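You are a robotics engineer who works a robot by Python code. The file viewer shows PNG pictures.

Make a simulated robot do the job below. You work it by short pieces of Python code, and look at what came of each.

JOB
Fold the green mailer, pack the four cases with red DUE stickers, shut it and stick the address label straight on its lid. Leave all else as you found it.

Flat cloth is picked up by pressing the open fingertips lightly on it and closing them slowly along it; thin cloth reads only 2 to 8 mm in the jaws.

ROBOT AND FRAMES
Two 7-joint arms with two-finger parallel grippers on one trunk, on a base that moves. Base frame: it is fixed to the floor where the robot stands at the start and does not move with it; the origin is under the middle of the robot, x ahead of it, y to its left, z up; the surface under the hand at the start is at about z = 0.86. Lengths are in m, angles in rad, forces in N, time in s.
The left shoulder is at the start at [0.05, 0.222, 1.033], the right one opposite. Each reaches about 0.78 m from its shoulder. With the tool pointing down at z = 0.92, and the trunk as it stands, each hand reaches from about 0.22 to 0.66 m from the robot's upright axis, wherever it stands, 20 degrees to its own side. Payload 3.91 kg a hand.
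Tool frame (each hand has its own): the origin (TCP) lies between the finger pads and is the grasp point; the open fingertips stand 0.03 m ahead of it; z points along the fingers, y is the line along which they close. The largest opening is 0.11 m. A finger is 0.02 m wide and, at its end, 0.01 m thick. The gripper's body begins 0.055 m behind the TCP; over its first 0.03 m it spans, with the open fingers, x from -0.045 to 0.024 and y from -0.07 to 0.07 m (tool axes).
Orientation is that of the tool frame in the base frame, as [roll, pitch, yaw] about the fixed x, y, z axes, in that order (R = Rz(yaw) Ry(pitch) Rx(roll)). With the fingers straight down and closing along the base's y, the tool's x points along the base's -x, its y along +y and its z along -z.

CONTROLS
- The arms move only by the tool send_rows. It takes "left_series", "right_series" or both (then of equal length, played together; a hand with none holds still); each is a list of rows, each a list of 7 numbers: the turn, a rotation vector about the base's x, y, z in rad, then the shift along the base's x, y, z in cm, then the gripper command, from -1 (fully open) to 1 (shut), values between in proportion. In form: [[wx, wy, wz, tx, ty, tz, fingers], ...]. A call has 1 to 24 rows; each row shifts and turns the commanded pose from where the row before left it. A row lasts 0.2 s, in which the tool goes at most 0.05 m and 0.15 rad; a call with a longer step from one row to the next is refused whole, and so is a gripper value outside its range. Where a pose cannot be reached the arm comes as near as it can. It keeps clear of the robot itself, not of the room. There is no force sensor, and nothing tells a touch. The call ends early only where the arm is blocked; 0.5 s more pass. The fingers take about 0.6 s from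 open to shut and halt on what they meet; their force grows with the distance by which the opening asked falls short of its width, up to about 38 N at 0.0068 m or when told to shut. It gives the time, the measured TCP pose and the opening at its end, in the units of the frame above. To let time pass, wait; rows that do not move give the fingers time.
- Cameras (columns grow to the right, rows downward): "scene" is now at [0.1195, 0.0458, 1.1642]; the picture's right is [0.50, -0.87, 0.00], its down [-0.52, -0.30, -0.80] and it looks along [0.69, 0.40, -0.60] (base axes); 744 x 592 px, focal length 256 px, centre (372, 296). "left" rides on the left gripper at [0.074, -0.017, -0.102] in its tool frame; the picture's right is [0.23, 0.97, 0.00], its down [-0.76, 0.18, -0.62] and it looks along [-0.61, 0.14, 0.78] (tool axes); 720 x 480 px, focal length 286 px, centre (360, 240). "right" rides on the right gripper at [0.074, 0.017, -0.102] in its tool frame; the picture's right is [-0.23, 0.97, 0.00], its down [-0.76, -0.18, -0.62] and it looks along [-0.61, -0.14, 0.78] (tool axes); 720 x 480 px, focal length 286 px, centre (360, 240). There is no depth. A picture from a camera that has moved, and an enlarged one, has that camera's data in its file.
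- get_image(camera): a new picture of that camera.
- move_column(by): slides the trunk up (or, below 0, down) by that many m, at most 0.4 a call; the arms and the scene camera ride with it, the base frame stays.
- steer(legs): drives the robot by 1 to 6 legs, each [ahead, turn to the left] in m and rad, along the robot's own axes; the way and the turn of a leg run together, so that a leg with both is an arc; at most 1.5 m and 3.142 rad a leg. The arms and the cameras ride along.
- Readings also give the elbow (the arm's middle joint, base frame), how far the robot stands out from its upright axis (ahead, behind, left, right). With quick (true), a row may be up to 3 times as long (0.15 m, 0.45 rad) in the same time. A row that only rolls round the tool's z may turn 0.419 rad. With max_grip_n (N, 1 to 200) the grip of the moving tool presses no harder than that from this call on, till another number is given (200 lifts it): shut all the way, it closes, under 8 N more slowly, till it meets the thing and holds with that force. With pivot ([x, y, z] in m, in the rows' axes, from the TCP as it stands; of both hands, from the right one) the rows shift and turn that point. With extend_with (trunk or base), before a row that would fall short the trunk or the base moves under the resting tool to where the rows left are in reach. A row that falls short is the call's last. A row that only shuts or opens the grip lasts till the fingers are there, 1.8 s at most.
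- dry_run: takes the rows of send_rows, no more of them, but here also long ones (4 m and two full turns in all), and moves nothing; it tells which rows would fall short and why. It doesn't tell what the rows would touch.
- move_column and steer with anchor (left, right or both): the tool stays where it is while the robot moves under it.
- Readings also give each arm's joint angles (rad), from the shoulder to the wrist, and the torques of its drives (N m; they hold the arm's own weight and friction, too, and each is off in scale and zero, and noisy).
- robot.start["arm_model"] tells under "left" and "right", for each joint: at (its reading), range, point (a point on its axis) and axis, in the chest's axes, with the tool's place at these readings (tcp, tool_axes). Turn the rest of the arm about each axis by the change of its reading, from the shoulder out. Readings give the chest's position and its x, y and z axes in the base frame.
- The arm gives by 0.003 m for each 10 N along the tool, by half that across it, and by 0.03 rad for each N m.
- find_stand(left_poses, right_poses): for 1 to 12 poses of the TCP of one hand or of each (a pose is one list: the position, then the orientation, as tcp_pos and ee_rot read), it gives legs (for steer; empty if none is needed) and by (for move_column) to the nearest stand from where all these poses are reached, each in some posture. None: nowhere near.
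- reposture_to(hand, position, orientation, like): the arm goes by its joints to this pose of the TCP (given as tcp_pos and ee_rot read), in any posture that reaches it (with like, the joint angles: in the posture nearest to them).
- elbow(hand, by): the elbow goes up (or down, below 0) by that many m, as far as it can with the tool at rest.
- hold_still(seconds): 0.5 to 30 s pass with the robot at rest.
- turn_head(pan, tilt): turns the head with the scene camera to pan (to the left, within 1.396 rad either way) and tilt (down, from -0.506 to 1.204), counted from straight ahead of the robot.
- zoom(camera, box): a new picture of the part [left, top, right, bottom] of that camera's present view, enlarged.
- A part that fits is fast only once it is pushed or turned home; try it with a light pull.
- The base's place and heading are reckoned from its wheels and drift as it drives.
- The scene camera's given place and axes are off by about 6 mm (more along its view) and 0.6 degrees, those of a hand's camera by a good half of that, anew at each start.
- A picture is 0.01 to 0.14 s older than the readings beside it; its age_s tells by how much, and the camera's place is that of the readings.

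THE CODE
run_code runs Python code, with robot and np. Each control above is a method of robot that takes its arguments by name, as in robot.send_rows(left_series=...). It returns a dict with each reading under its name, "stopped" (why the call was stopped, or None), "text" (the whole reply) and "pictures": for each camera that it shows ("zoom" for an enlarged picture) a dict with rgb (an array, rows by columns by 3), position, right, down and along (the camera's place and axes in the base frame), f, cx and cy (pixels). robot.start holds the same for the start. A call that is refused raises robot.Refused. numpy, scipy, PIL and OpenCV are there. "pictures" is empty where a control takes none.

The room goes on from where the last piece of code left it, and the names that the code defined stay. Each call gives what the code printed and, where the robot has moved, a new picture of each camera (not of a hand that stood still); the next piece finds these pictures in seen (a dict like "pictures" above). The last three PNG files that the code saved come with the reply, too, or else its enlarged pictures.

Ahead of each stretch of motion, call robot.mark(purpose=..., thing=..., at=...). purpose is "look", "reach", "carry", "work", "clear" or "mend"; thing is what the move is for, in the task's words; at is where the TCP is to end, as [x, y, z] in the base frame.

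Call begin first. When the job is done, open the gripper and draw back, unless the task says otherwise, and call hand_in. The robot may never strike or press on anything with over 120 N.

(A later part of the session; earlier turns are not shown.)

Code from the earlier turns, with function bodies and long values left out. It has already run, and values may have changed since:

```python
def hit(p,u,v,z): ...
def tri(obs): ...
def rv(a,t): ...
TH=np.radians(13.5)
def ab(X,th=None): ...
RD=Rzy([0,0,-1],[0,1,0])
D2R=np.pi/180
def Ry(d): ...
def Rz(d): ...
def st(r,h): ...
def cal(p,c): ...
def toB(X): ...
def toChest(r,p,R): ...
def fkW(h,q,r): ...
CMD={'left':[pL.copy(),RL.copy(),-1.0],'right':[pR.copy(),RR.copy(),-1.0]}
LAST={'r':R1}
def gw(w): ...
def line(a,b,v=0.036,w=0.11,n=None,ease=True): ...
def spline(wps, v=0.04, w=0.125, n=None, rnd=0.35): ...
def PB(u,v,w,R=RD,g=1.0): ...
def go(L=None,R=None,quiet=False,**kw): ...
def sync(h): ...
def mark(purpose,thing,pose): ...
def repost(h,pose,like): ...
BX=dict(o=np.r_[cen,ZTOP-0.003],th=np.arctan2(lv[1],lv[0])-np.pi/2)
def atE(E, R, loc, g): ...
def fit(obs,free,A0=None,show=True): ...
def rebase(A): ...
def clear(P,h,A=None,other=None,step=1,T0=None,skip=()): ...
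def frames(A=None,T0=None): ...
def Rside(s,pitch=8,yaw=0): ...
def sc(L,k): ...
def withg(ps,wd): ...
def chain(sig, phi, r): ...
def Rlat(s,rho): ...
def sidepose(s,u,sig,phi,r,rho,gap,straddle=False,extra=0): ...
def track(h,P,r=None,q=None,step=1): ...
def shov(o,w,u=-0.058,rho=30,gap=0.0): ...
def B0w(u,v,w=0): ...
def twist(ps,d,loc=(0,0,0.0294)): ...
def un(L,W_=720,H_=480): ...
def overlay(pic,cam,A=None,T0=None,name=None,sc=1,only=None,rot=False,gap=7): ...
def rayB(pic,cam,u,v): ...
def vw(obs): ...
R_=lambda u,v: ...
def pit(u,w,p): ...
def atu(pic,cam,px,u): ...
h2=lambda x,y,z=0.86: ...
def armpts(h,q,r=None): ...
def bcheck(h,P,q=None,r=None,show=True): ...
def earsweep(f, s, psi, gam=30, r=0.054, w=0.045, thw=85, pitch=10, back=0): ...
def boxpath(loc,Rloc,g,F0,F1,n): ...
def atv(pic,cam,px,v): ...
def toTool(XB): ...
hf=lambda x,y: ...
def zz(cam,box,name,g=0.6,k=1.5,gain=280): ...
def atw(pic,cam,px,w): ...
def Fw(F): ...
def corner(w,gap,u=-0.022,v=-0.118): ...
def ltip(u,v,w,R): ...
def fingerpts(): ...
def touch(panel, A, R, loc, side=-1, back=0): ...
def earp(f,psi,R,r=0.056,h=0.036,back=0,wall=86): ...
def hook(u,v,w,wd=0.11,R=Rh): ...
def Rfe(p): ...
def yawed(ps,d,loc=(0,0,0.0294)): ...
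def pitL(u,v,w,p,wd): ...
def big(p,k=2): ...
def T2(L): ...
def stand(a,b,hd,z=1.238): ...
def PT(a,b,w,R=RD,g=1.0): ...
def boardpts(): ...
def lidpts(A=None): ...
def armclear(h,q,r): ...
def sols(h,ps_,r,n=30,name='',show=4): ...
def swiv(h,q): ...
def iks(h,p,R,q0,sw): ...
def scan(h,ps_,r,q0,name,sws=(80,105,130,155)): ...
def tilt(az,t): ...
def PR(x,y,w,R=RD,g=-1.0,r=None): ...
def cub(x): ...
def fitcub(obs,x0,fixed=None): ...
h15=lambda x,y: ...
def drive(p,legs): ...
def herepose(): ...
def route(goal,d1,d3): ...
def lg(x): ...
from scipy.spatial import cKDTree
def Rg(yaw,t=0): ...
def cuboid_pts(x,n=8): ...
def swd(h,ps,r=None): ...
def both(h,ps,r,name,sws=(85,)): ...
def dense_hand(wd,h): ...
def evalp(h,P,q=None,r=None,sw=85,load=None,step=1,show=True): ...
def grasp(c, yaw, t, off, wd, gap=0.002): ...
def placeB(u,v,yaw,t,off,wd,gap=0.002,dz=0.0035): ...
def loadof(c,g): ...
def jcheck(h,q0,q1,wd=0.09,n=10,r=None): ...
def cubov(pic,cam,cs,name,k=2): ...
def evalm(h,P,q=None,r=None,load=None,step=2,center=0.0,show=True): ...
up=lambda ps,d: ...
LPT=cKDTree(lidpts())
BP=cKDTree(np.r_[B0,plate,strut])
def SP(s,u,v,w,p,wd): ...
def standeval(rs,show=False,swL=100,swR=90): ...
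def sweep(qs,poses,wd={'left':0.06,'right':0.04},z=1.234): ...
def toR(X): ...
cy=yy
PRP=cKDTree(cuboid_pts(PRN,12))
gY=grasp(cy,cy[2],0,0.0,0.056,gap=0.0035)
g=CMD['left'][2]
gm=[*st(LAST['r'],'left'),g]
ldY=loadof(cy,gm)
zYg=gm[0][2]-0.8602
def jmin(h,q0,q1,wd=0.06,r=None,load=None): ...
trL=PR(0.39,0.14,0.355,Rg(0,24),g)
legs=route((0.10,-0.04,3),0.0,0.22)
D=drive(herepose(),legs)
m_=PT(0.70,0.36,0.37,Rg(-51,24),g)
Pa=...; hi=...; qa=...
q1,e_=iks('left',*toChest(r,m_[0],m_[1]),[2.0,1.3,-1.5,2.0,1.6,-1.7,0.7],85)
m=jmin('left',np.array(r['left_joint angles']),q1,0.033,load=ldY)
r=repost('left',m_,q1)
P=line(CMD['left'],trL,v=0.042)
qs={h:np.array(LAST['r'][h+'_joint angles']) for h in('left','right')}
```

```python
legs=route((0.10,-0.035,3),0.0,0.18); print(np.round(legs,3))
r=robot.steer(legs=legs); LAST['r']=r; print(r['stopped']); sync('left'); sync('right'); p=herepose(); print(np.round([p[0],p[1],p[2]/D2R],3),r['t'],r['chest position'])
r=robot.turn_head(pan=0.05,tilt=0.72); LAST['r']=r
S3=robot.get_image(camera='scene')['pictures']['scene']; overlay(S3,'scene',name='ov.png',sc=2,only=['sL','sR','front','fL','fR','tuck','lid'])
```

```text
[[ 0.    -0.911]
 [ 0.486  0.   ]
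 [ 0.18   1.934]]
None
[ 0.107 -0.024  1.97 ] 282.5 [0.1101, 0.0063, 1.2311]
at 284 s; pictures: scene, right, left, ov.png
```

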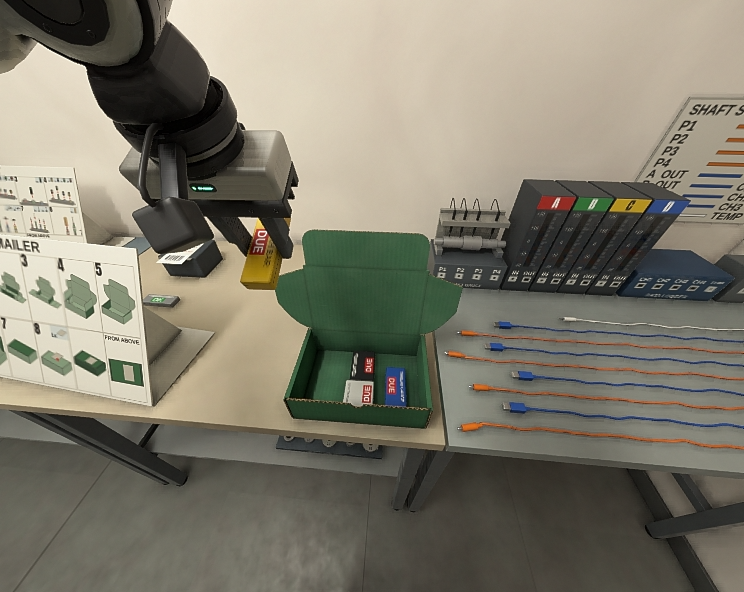

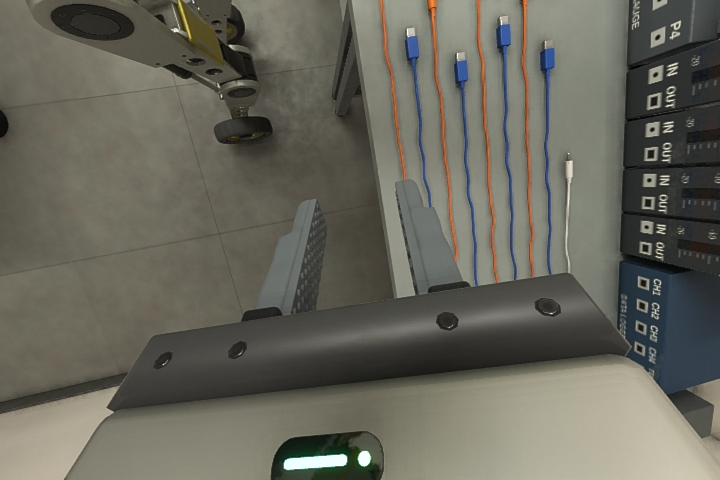

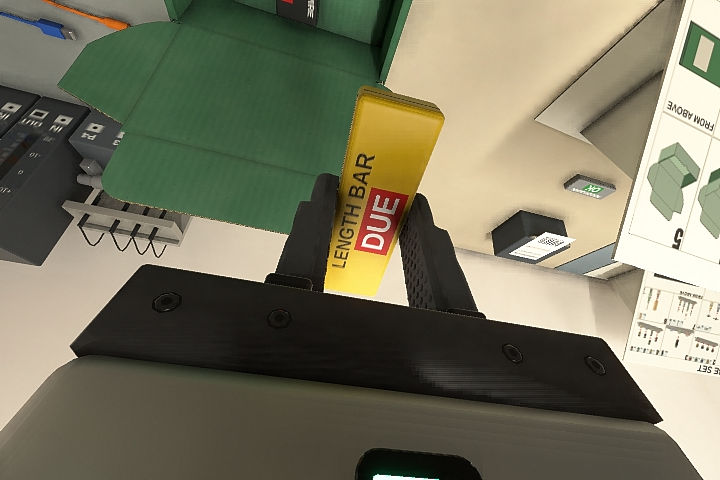

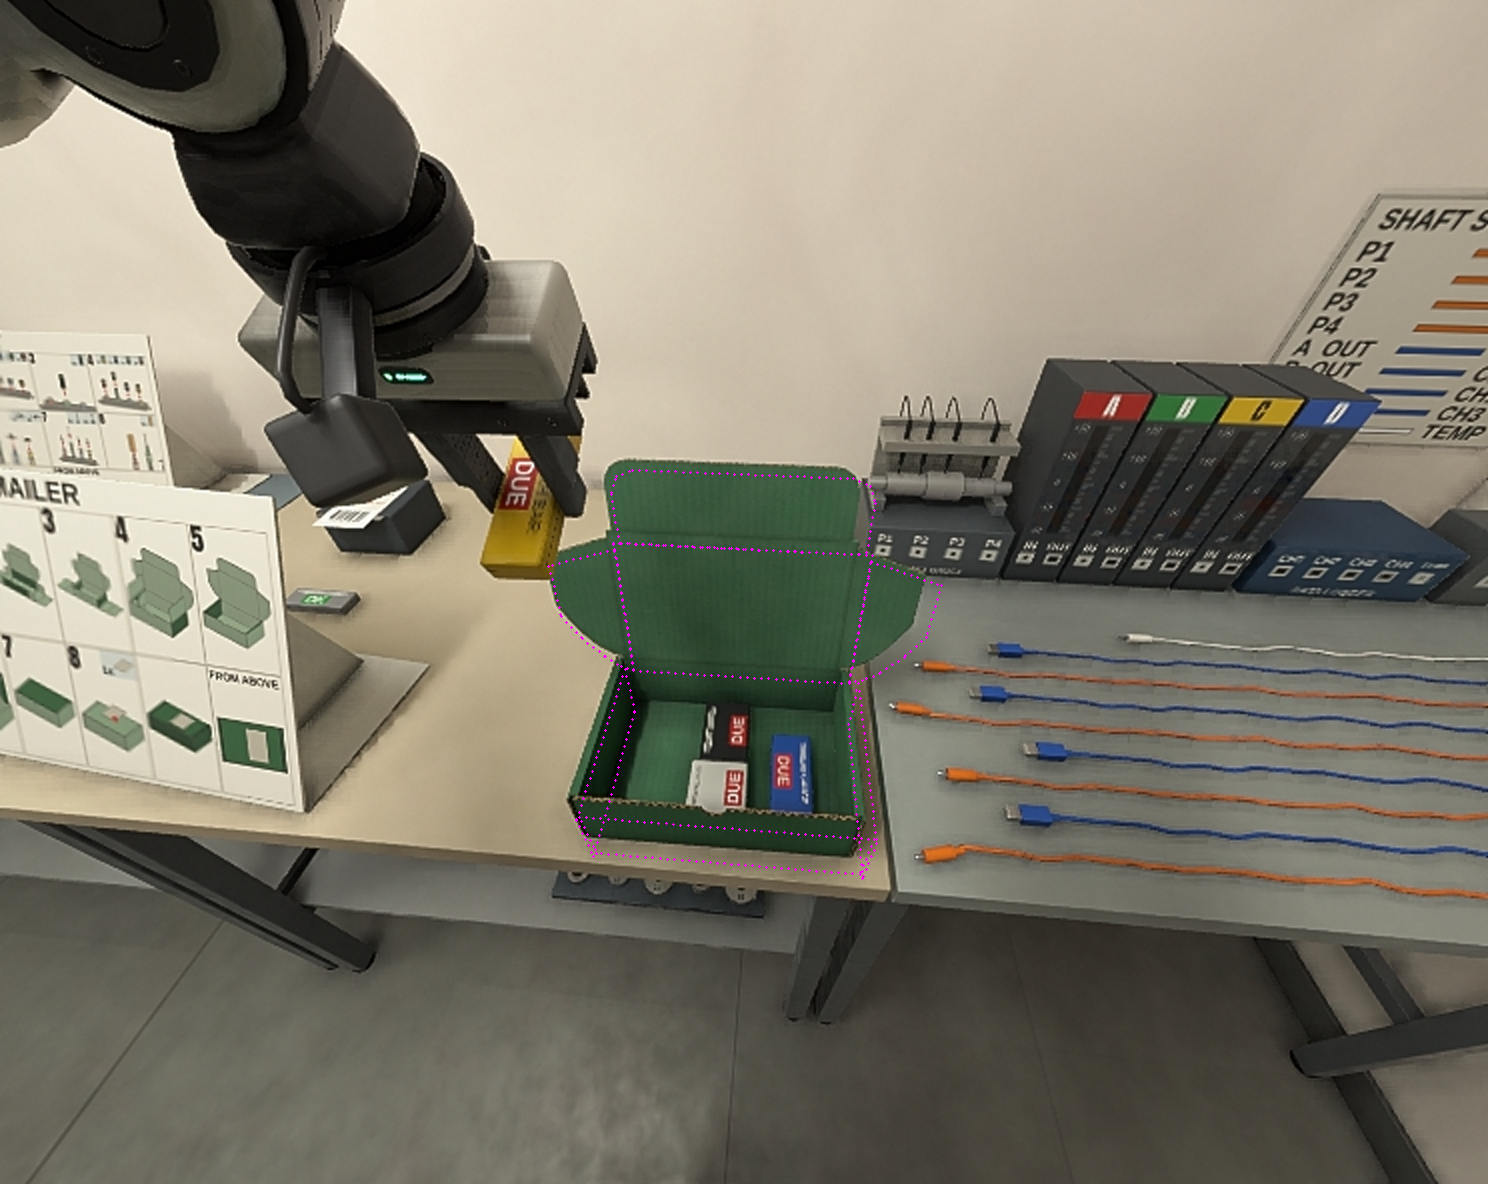

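```python
zs1=zz('scene',[270,310,450,440],'zs1.png',g=0.55,k=2)
zs2=zz('scene',[265,215,475,350],'zs2.png',g=0.6,k=2)
zs3=zz('left',[40,0,400,240],'zs3.png',g=0.6,k=2)
```

```text
at 284 s; pictures: zs1.png, zs2.png, zs3.png
```

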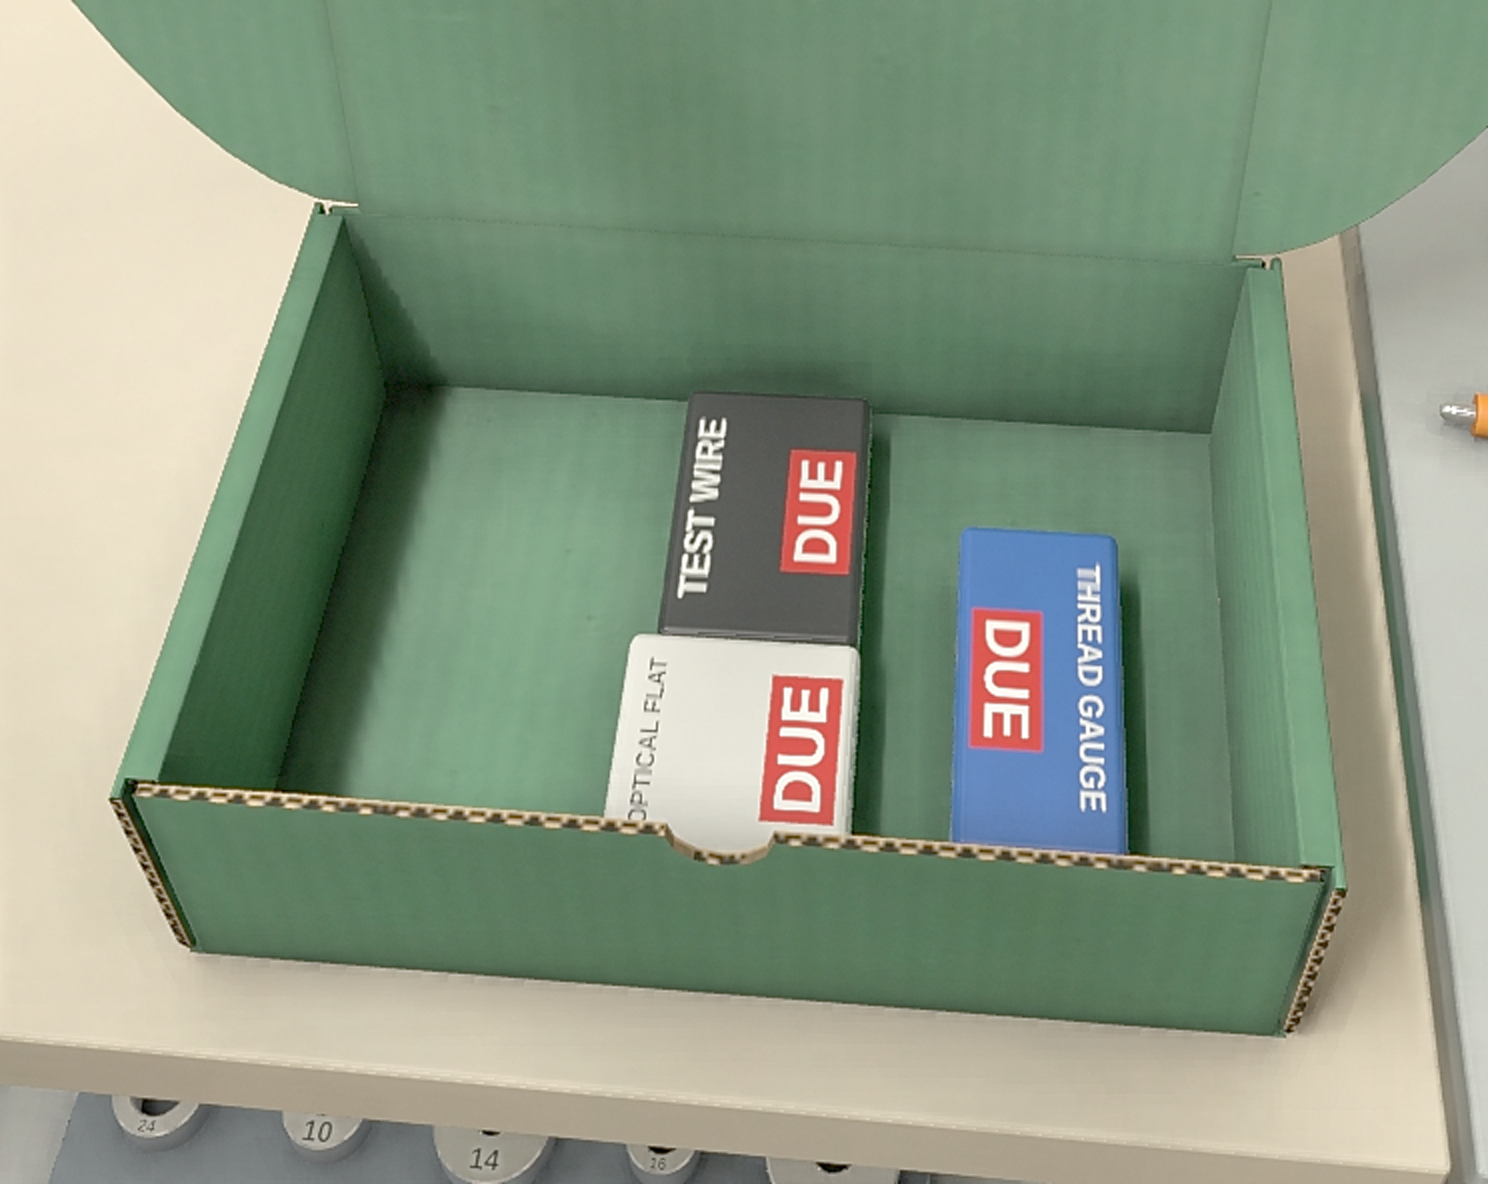

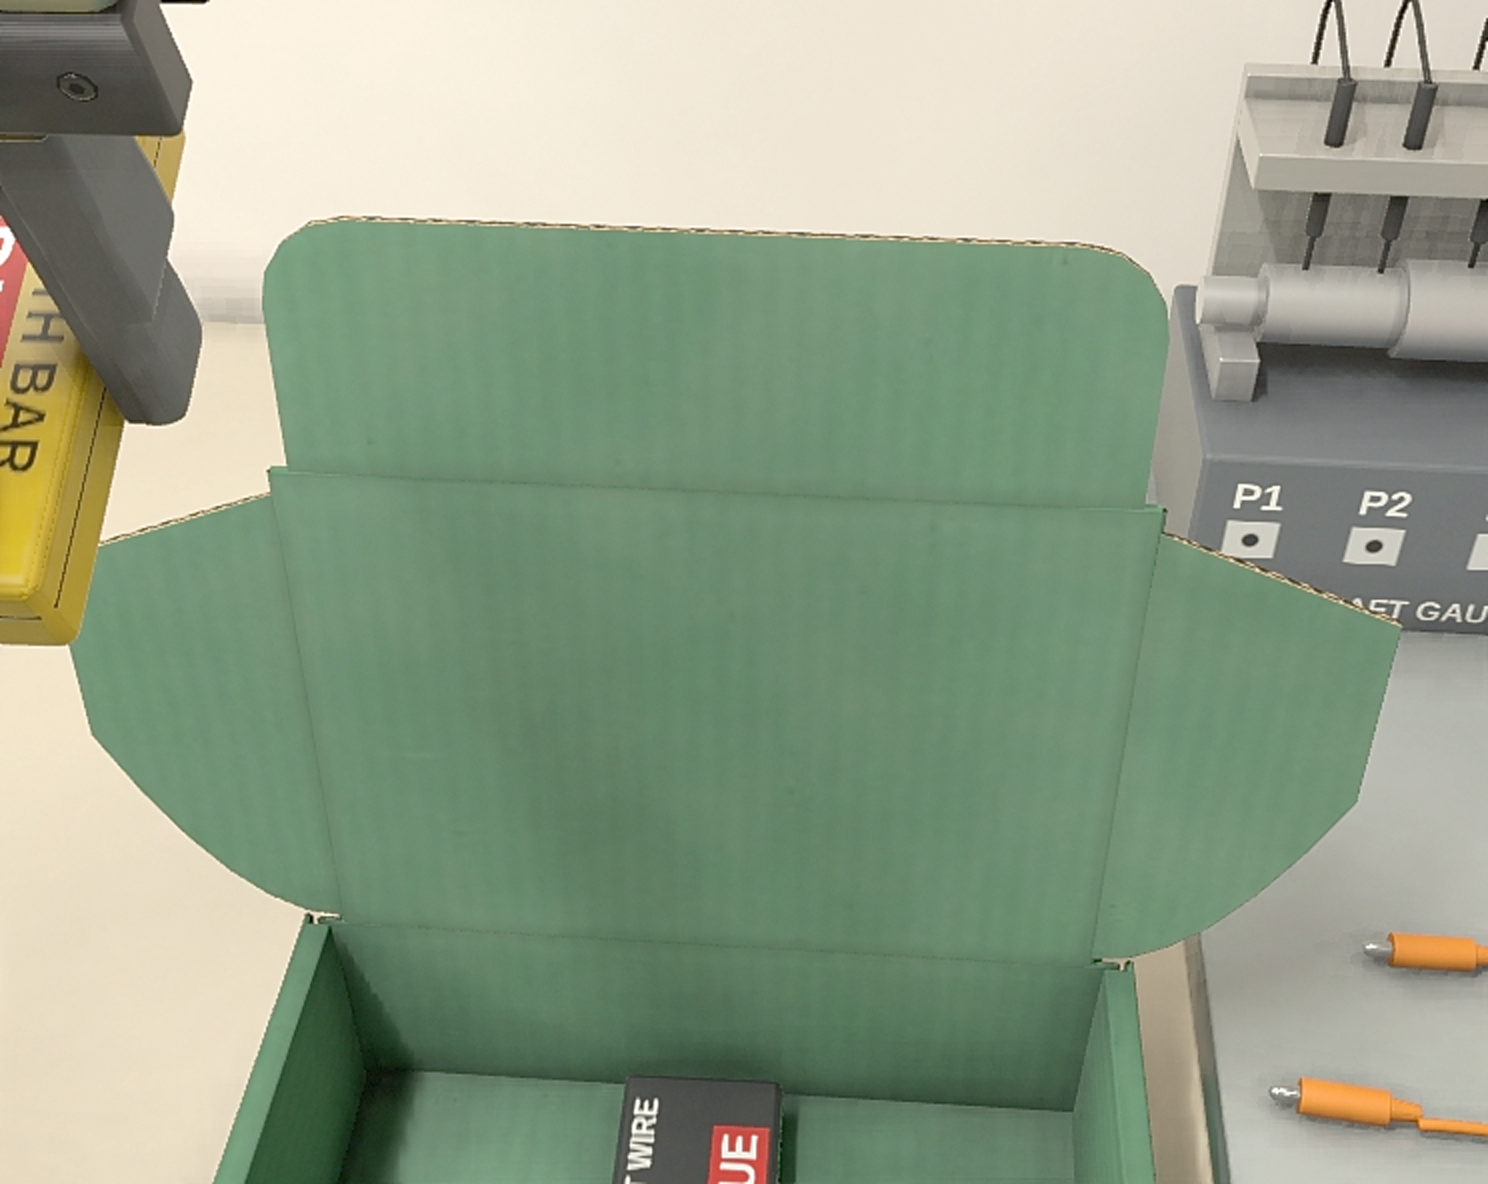

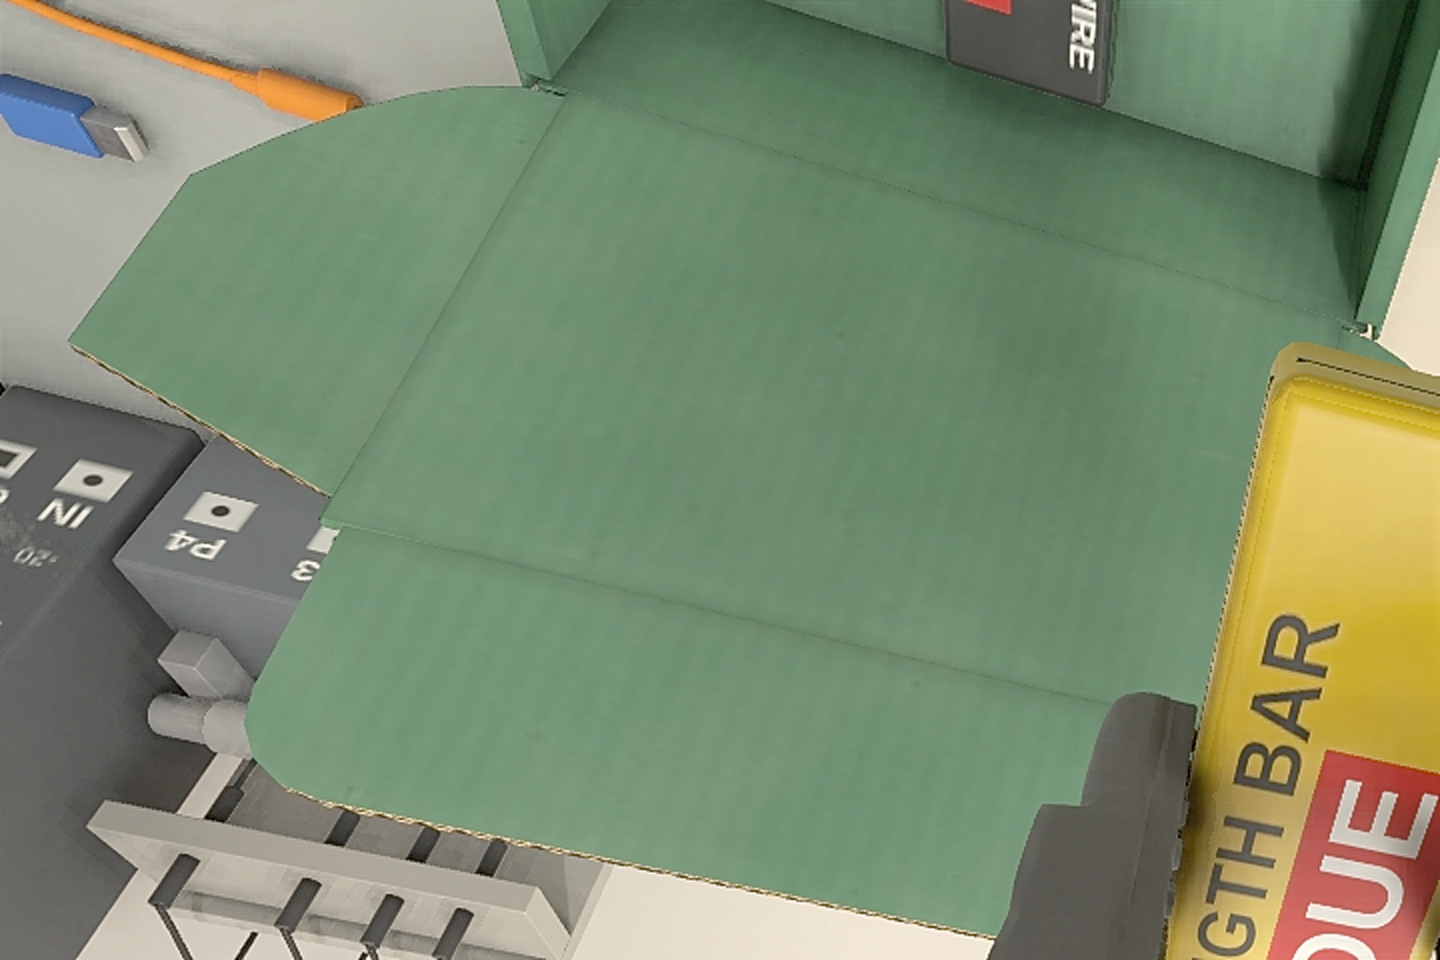

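```python
o1=[('sL',(-0.08,0.1965,0.0),(111,798)),('sR',(-0.08,-0.1965,0.0),(1346,889)),('sL',(0.08,0.1965,0.0),(317,205)),('sR',(0.08,-0.1965,0.0),(1280,260)),('sL',(-0.08,0.1235,0.0),(184,947)),('sR',(-0.08,-0.1235,0.0),(1294,1034)),('base',(0.076,-0.1147,0.003),(1212,433)),('base',(0.076,0.1147,0.003),(386,384))]
o3=[('sR',(0.08,-0.1965,0.0),(525,86)),('sL',(0.08,0.1965,0.0),(1378,336))]
A=fit([(zs1,'scene',sc(o1,2)),(zs3,'left',sc(o3,2))],['du','dv','yaw']); A2=fit([(zs1,'scene',sc(o1,2)),(zs3,'left',sc(o3,2))],['du','dv','yaw','dw'])
old=dict(o=BX['o'].copy(),th=BX['th']); rebase(A)
def moveworld(old):
    global BP,PRP
    Rr=rv([0,0,1],BX['th']-old['th']); f=lambda X:(np.asarray(X)-old['o'])@Rr.T+BX['o']
    BP=cKDTree(f(BP.data)); return f
fmv=moveworld(old); LPT=cKDTree(lidpts())
def tri2(pa,ca,xa,pb,cb,xb):
    X,res=tri([(cal(pa,ca),*hf(*xa)),(cal(pb,cb),*hf(*xb))]); return np.round(toB(X),4),np.round(np.abs(res).max(),1)
for nm,a_,b_ in(('fR top outer',(1399,627),(69,342)),('fR low outer',(1356,803),(191,175)),('fR root top',(1160,537),(329,493)),('lid corner R',(1160,511),(322,520)),('tuck root R',(1144,508),(342,527)),('fR root low',(1094,958),(566,96))):
    print(nm,*tri2(zs2,'scene',a_,zs3,'left',b_))
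pc=cal(S3,'scene'); print('board top',np.round(ab(hit(pc,*hf(272,497),0.86+0.267)),3),'foot',np.round(ab(hit(pc,*hf(305,811),0.86)),3),np.round(ab(hit(pc,*hf(430,664),0.86)),3))
X=np.array([ab(p) for p in BP.data]); top=X[X[:,2]>X[:,2].max()-0.003]; print('model top',top[np.argmin(top[:,1])])
for nm,px in(('gauge foot L',(872,574)),('rack foot L',(1003,580)),('rack foot R',(1235,593))): print(nm,np.round(toB(hit(pc,*hf(*px),0.86)),3))
print('box',ab(BX['o']),BX['th']/D2R-TH/D2R)
```

```text
{'du': 17.0, 'dv': 9.9, 'yaw': 0.2} res mm [0.7 1.3 0.7 0.4 0.5 0.6 1.8 0.9 1.6 0.3]
{'du': 16.8, 'dv': 9.8, 'yaw': 0.2, 'dw': 0.3} res mm [0.7 1.2 0.8 0.4 0.5 0.5 1.7 0.8 1.8 0.3]
fR top outer [ 0.0909 -0.1767  0.1981] 0.2
fR low outer [ 0.0852 -0.1775  0.14  ] 0.3
fR root top [ 0.0934 -0.1129  0.2213] 0.1
lid corner R [ 0.0951 -0.1121  0.228 ] 0.1
tuck root R [ 0.0958 -0.1082  0.2282] 0.2
fR root low [ 0.0809 -0.1138  0.0736] 1.0
board top [0.585 0.416 1.127] foot [0.44  0.435 0.86 ] [0.63  0.415 0.86 ]
model top [0.5872 0.4143 1.127 ]
gauge foot L [ 0.335 -0.19  -0.   ]
rack foot L [ 0.336 -0.384 -0.   ]
rack foot R [ 0.331 -0.713 -0.   ]
box [0.5209 0.0294 0.8602] 0.8623885083313567
at 284 s; pictures: none, as the robot has not moved
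```

```python
def LP(s,n,v,r_,p,wd,A=None):
    # tip centre at n behind the lid's mid-plane, v, r above the hinge; closing along the lid's normal, pitched p down
    T=frames(A)['lid']; E=(T@np.r_[0.1525+r_,v,0.0015-n,1])[:3]; lean=np.degrees(np.arctan2(T[0,0],T[2,0]))
    return atE(E,Ry(lean)@Rside(s,p),(0,0,0.0294),gw(wd))
def FS(s,npad,d,wd,p,r_=0.092):  # front finger's pad at npad, innermost tip corner d outside the flap's crease
    return LP(s,npad+wd/2,s*(0.112+d+0.01*np.sin(p*D2R)),r_,p,wd)
gl=CMD['left'][2]
pY=PB(0.009,0.064,zYg+0.0035,Rg(0),gl)
PL=spline([CMD['left'],PB(0.0,0.07,0.2,Rg(0,8),gl),up(pY,0.08)],v=0.042)
holdR=LP(-1,0,-0.097,0.112,30,0.04); preH=[holdR[0]-holdR[1][:,2]*0.095,holdR[1],holdR[2]]
PRr=line(CMD['right'],preH,v=0.04,w=0.125)
ql=evalm('left',PL+line(PL[-1],pY,v=0.022),load=ldY); qr=evalm('right',PRr+line(preH,holdR,v=0.025),step=3)
g4=gw(0.04)
S0=FS(1,0.024,0.038,0.04,50)
P8=spline([withg(pY,0.044),withg(up(pY,0.085),0.044),atE([0.03,0.15,0.2],Rz(-55)@Ry(-20)@RD,(0,0,0.0294),g4),LP(1,0.0,0.185,0.17,52,0.04),LP(1,0.046,0.185,0.15,50,0.04),S0],w=0.13)
q=evalm('left',P8,ql)
SW=lambda s,p0:[FS(s,-0.003,0.040,0.04,p0),FS(s,-0.024,0.031,0.04,p0*0.7+35*0.3),FS(s,-0.0365,0.009,0.04,p0*0.4+35*0.6),FS(s,-0.0365,-0.02,0.04,36)]
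P9=spline([S0]+SW(1,50),v=0.012,rnd=0.1); q=evalm('left',P9,q)
P10=[FS(1,-0.030,-0.033,0.0335,35),FS(1,-0.022,-0.040,0.025,35),FS(1,-0.014,-0.044,0.017,35),FS(1,-0.007,-0.046,0.009,35),FS(1,-0.001,-0.046,0.002,35)]
q=evalm('left',P10,q); clear(P10[-1:],'left',A={'fL':178},skip=('lid','fL'))
```

```text
0 [0.495 0.124 0.327] [ 2.07  0.74 -1.62  2.13  1.67 -1.55  1.39] sw 100 m 0.38 e 0.000 | hand brd 0.267 lid 0.073 | arm 0.264 0.231
 2 [0.509 0.11  0.256] [ 1.92  0.67 -1.71  2.06  1.61 -1.46  1.37] sw 100 m 0.45 e 0.000 | hand brd 0.249 lid 0.051 | arm 0.225 0.159
 4 [0.522 0.098 0.18 ] [ 1.76  0.59 -1.79  1.93  1.57 -1.38  1.3 ] sw 101 m 0.59 e 0.000 | hand brd 0.247 lid 0.032 | arm 0.186 0.086
 6 [0.529 0.094 0.116] [ 1.62  0.52 -1.85  1.78  1.56 -1.31  1.23] sw 101 m 0.69 e 0.000 | hand brd 0.251 lid 0.020 | arm 0.160 0.040
 8 [0.529 0.094 0.076] [ 1.55  0.5  -1.89  1.74  1.49 -1.25  1.23] sw 101 m 0.67 e 0.000 | hand brd 0.253 lid 0.019 | arm 0.150 0.036
10 [0.529 0.094 0.036] [ 1.47  0.48 -1.93  1.68  1.43 -1.18  1.22] sw 102 m 0.63 e 0.000 | hand brd 0.256 lid 0.018 | arm 0.143 0.031
n 11 min marg 0.38 maxerr 0.000 hand brd 0.246 lid 0.018 arm brd 0.143 lid 0.031
 0 [ 0.352 -0.445  0.32 ] [ 1.53  2.09 -1.14  2.02 -0.91  1.69 -1.54] sw 78 m 0.32 e 0.000 | hand brd 0.856 lid 0.376 | arm 0.723 0.375
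 3 [ 0.431 -0.366  0.299] [ 1.45  1.78 -1.19  2.   -0.86  1.5  -1.3 ] sw 82 m 0.51 e 0.000 | hand brd 0.765 lid 0.263 | arm 0.723 0.375
 6 [ 0.527 -0.269  0.274] [ 1.38  1.35 -1.25  1.79 -0.83  1.32 -1.15] sw 83 m 0.69 e 0.000 | hand brd 0.656 lid 0.129 | arm 0.723 0.290
 9 [ 0.606 -0.19   0.253] [ 1.33  0.98 -1.28  1.46 -0.76  1.25 -1.17] sw 80 m 0.75 e 0.000 | hand brd 0.575 lid 0.038 | arm 0.716 0.202
12 [ 0.619 -0.133  0.225] [ 1.29  0.84 -1.31  1.42 -0.78  1.14 -1.16] sw 80 m 0.86 e 0.000 | hand brd 0.519 lid 0.020 | arm 0.660 0.139
14 [ 0.616 -0.092  0.202] [ 1.26  0.76 -1.34  1.44 -0.83  1.04 -1.13] sw 81 m 0.97 e 0.000 | hand brd 0.479 lid 0.011 | arm 0.617 0.093
n 15 min marg 0.32 maxerr 0.000 hand brd 0.479 lid 0.011 arm brd 0.617 lid 0.093
 0 [0.529 0.094 0.063] [ 1.53  0.5  -1.91  1.72  1.47 -1.23  1.23] sw 102 m 0.66 e 0.000 | hand brd 0.254 lid 0.023 | arm 0.148 0.034
 2 [0.529 0.097 0.119] [ 1.63  0.54 -1.85  1.79  1.56 -1.31  1.21] sw 101 m 0.69 e 0.000 | hand brd 0.248 lid 0.030 | arm 0.161 0.041
 4 [0.532 0.114 0.144] [ 1.68  0.64 -1.83  1.87  1.55 -1.3   1.  ] sw 100 m 0.64 e 0.000 | hand brd 0.229 lid 0.029 | arm 0.167 0.055
 6 [0.535 0.135 0.167] [ 1.72  0.75 -1.8   1.93  1.55 -1.27  0.75] sw 99 m 0.58 e 0.000 | hand brd 0.203 lid 0.037 | arm 0.171 0.075
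 8 [0.538 0.156 0.192] [ 1.75  0.87 -1.76  1.97  1.59 -1.24  0.45] sw 97 m 0.54 e 0.000 | hand brd 0.177 lid 0.040 | arm 0.174 0.101
10 [0.541 0.179 0.217] [ 1.77  0.98 -1.72  1.98  1.66 -1.23  0.1 ] sw 94 m 0.54 e 0.000 | hand brd 0.155 lid 0.035 | arm 0.172 0.131
12 [0.547 0.191 0.23 ] [ 1.78  1.   -1.7   1.92  1.74 -1.26  0.06] sw 93 m 0.59 e 0.000 | hand brd 0.142 lid 0.032 | arm 0.168 0.141
14 [0.554 0.195 0.234] [ 1.79  0.96 -1.7   1.83  1.81 -1.31  0.25] sw 93 m 0.68 e 0.000 | hand brd 0.133 lid 0.030 | arm 0.162 0.138
16 [0.561 0.199 0.238] [ 1.8   0.93 -1.71  1.74  1.88 -1.36  0.43] sw 94 m 0.65 e 0.000 | hand brd 0.128 lid 0.031 | arm 0.156 0.137
18 [0.569 0.204 0.242] [ 1.8   0.9  -1.72  1.65  1.96 -1.4   0.6 ] sw 94 m 0.61 e 0.000 | hand brd 0.124 lid 0.033 | arm 0.149 0.139
20 [0.576 0.208 0.246] [ 1.8   0.87 -1.73  1.56  2.03 -1.44  0.78] sw 95 m 0.57 e 0.000 | hand brd 0.113 lid 0.027 | arm 0.141 0.144
22 [0.583 0.213 0.249] [ 1.8   0.85 -1.74  1.47  2.1  -1.46  0.96] sw 95 m 0.54 e 0.000 | hand brd 0.099 lid 0.023 | arm 0.134 0.152
24 [0.59  0.217 0.253] [ 1.8   0.84 -1.76  1.39  2.17 -1.48  1.14] sw 96 m 0.53 e 0.000 | hand brd 0.089 lid 0.023 | arm 0.126 0.161
26 [0.597 0.221 0.257] [ 1.8   0.83 -1.77  1.33  2.24 -1.49  1.31] sw 96 m 0.52 e 0.000 | hand brd 0.087 lid 0.027 | arm 0.119 0.171
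28 [0.604 0.226 0.26 ] [ 1.8   0.83 -1.78  1.27  2.3  -1.48  1.49] sw 97 m 0.52 e 0.000 | hand brd 0.089 lid 0.033 | arm 0.113 0.181
30 [0.61  0.229 0.264] [ 1.8   0.83 -1.8   1.23  2.35 -1.47  1.67] sw 97 m 0.51 e 0.000 | hand brd 0.096 lid 0.040 | arm 0.108 0.190
32 [0.618 0.233 0.266] [ 1.8   0.83 -1.81  1.2   2.4  -1.45  1.84] sw 98 m 0.47 e 0.000 | hand brd 0.099 lid 0.045 | arm 0.103 0.198
34 [0.656 0.231 0.236] [ 1.69  0.69 -1.8   0.94  2.45 -1.47  1.75] sw 100 m 0.42 e 0.000 | hand brd 0.084 lid 0.021 | arm 0.074 0.183
36 [0.654 0.208 0.185] [ 1.61  0.68 -1.82  0.99  2.43 -1.34  1.74] sw 102 m 0.43 e 0.000 | hand brd 0.088 lid 0.009 | arm 0.048 0.133
n 37 min marg 0.42 maxerr 0.000 hand brd 0.084 lid 0.009 arm brd 0.048 lid 0.034
 0 [0.646 0.208 0.186] [ 1.62  0.71 -1.82  1.06  2.43 -1.32  1.76] sw 101 m 0.43 e 0.000 | hand brd 0.085 lid 0.002 | arm 0.047 0.132
 2 [0.626 0.209 0.188] [ 1.64  0.79 -1.83  1.19  2.41 -1.28  1.8 ] sw 101 m 0.45 e 0.000 | hand brd 0.077 lid 0.004 | arm 0.045 0.129
 4 [0.606 0.199 0.188] [ 1.62  0.86 -1.81  1.32  2.45 -1.21  1.8 ] sw 100 m 0.41 e 0.000 | hand brd 0.060 lid 0.016 | arm 0.039 0.122
 6 [0.595 0.18  0.188] [ 1.58  0.89 -1.79  1.39  2.49 -1.15  1.81] sw 99 m 0.37 e 0.000 | hand brd 0.052 lid 0.005 | arm 0.040 0.107
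 8 [0.594 0.16  0.187] [ 1.55  0.88 -1.77  1.41  2.54 -1.1   1.79] sw 98 m 0.33 e 0.000 | hand brd 0.056 lid 0.004 | arm 0.044 0.091
 9 [0.594 0.152 0.186] [ 1.53  0.87 -1.76  1.42  2.55 -1.08  1.79] sw 98 m 0.31 e 0.000 | hand brd 0.060 lid 0.004 | arm 0.046 0.085
n 10 min marg 0.31 maxerr 0.000 hand brd 0.052 lid 0.002 arm brd 0.038 lid 0.085
 0 [0.597 0.139 0.185] [ 1.52  0.84 -1.75  1.41  2.56 -1.06  1.79] sw 98 m 0.30 e 0.000 | hand brd 0.071 lid 0.004 | arm 0.051 0.074
 2 [0.605 0.129 0.185] [ 1.52  0.8  -1.75  1.38  2.57 -1.05  1.79] sw 98 m 0.30 e 0.000 | hand brd 0.083 lid 0.003 | arm 0.058 0.066
 4 [0.611 0.127 0.184] [ 1.51  0.78 -1.74  1.35  2.57 -1.06  1.79] sw 98 m 0.29 e 0.000 | hand brd 0.087 lid 0.001 | arm 0.058 0.065
n 5 min marg 0.29 maxerr 0.000 hand brd 0.071 lid 0.001 arm brd 0.051 lid 0.065
0 [0.091 0.096 0.184] minw 0.158 (0.02, 'tuck', array([0.097, 0.127, 0.235]))
at 284 s; pictures: none, as the robot has not moved
```

```python
PRr=line(CMD['right'],preH,v=0.04,w=0.125); PL=spline([CMD['left'],PB(0.0,0.07,0.2,Rg(0,8),gl),up(pY,0.08)],v=0.042,n=len(PRr))
mark('carry','yellow case with DUE sticker',pY)
go(L=PL,R=PRr)
Lp=robot.get_image(camera='left')['pictures']['left']; overlay(Lp,'left',name='ovl.png',sc=2,only=['base','front','iL','tL','back'])
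Rp=robot.get_image(camera='right')['pictures']['right']; overlay(Rp,'right',name='ovr.png',sc=2,only=['lid','fR','tuck','tR'])
```

```text
l B [0.0088 0.0655 0.1138] err mm [-0.2  1.5 -1.7] rot [-0.003 -0.004  0.004] w 0.0332 q [ 1.59  0.54 -1.83  1.78  1.53 -1.32  1.23] tq [10.96, 0.26, 10.78, 0.66, 0.03, 0.1, 0.06]
r B [ 0.0967 -0.2032  0.25  ] err mm [-1.4  1.6  1.3] rot [ 0.005  0.004 -0.002] w 0.0401 q [ 1.3   0.9  -1.24  1.38 -0.76  1.26 -1.17] tq [12.98, 0.83, 5.93, 0.98, 0.61, -0.33, -0.15]
at 287 s; pictures: scene, right, left, ovl.png, ovr.png
```

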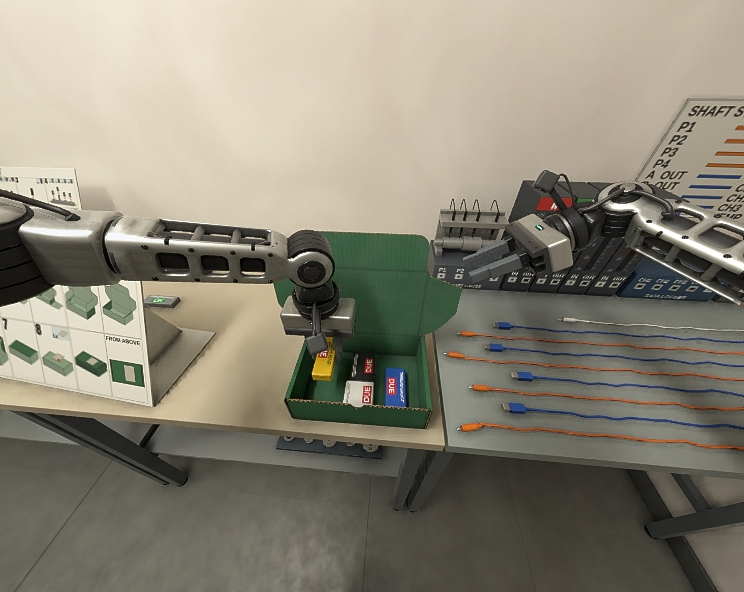

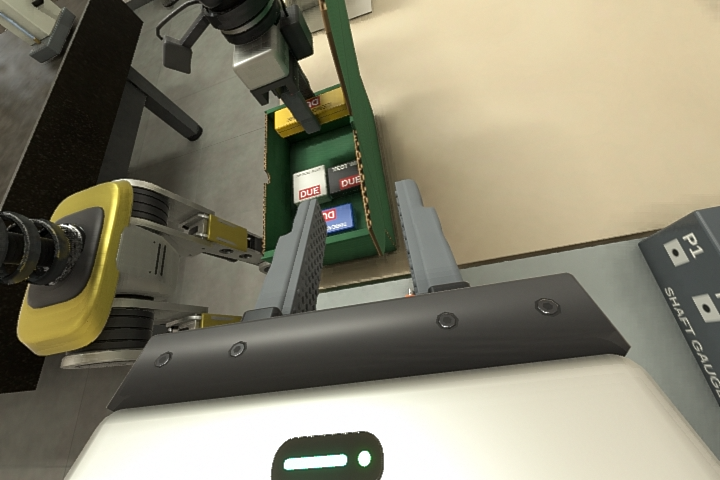

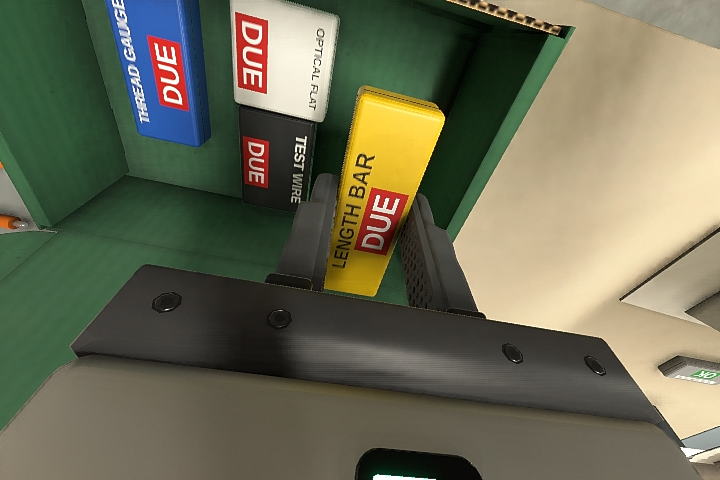

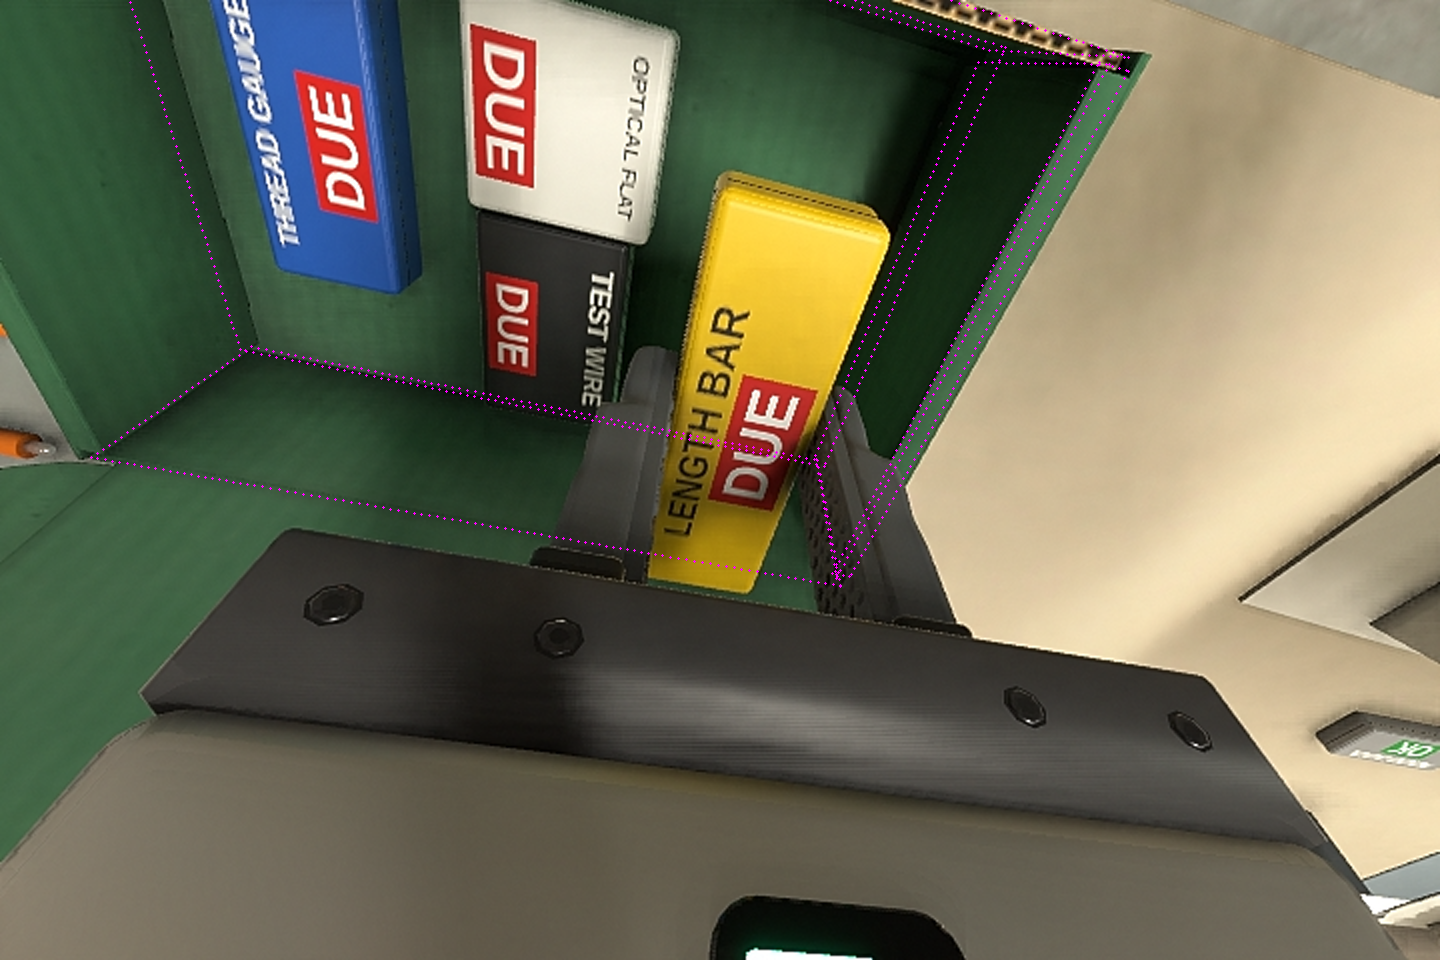

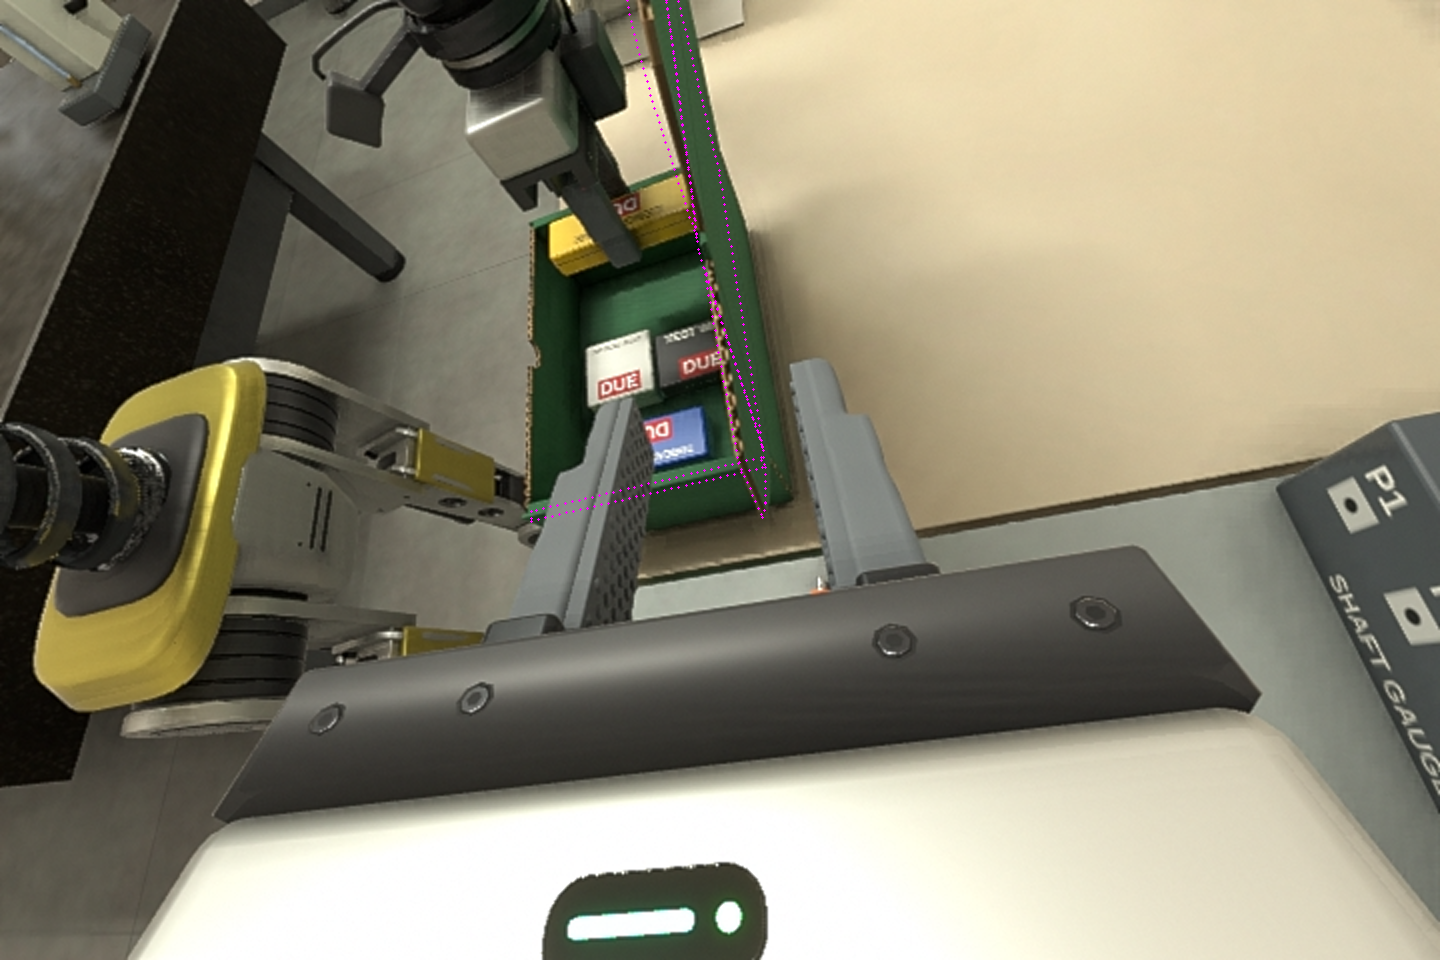

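```python
Rb0=Rp
pY=PB(0.009,0.063,zYg+0.004,Rg(0),gl)
PL=line(CMD['left'],pY,v=0.022); PRr=line(CMD['right'],holdR,v=0.025,n=len(PL))
go(L=PL,R=PRr,quiet=True)
mark('work','lid of the green mailer (steady it)',holdR)
go(L=[withg(pY,0.043)]*3,R=[withg(holdR,0.02),withg(holdR,0.008),[holdR[0],holdR[1],1.0]])
```

```text
l B [0.0087 0.0639 0.0344] err mm [-0.3  0.9 -1.6] rot [ 0.001 -0.003  0.002] w 0.0437 q [ 1.46  0.48 -1.91  1.68  1.41 -1.19  1.23] tq [10.06, -0.51, 9.41, 1.12, 0.13, 0.11, 0.02]
r B [ 0.0938 -0.1226  0.203 ] err mm [ 0.6 -0.2  1.5] rot [0.003 0.006 0.   ] w 0.0025 q [ 1.25  0.76 -1.33  1.43 -0.83  1.04 -1.13] tq [13.97, 1.21, 5.93, 2.03, 0.65, -0.27, -0.09]
at 289 s; pictures: scene, right, left
```

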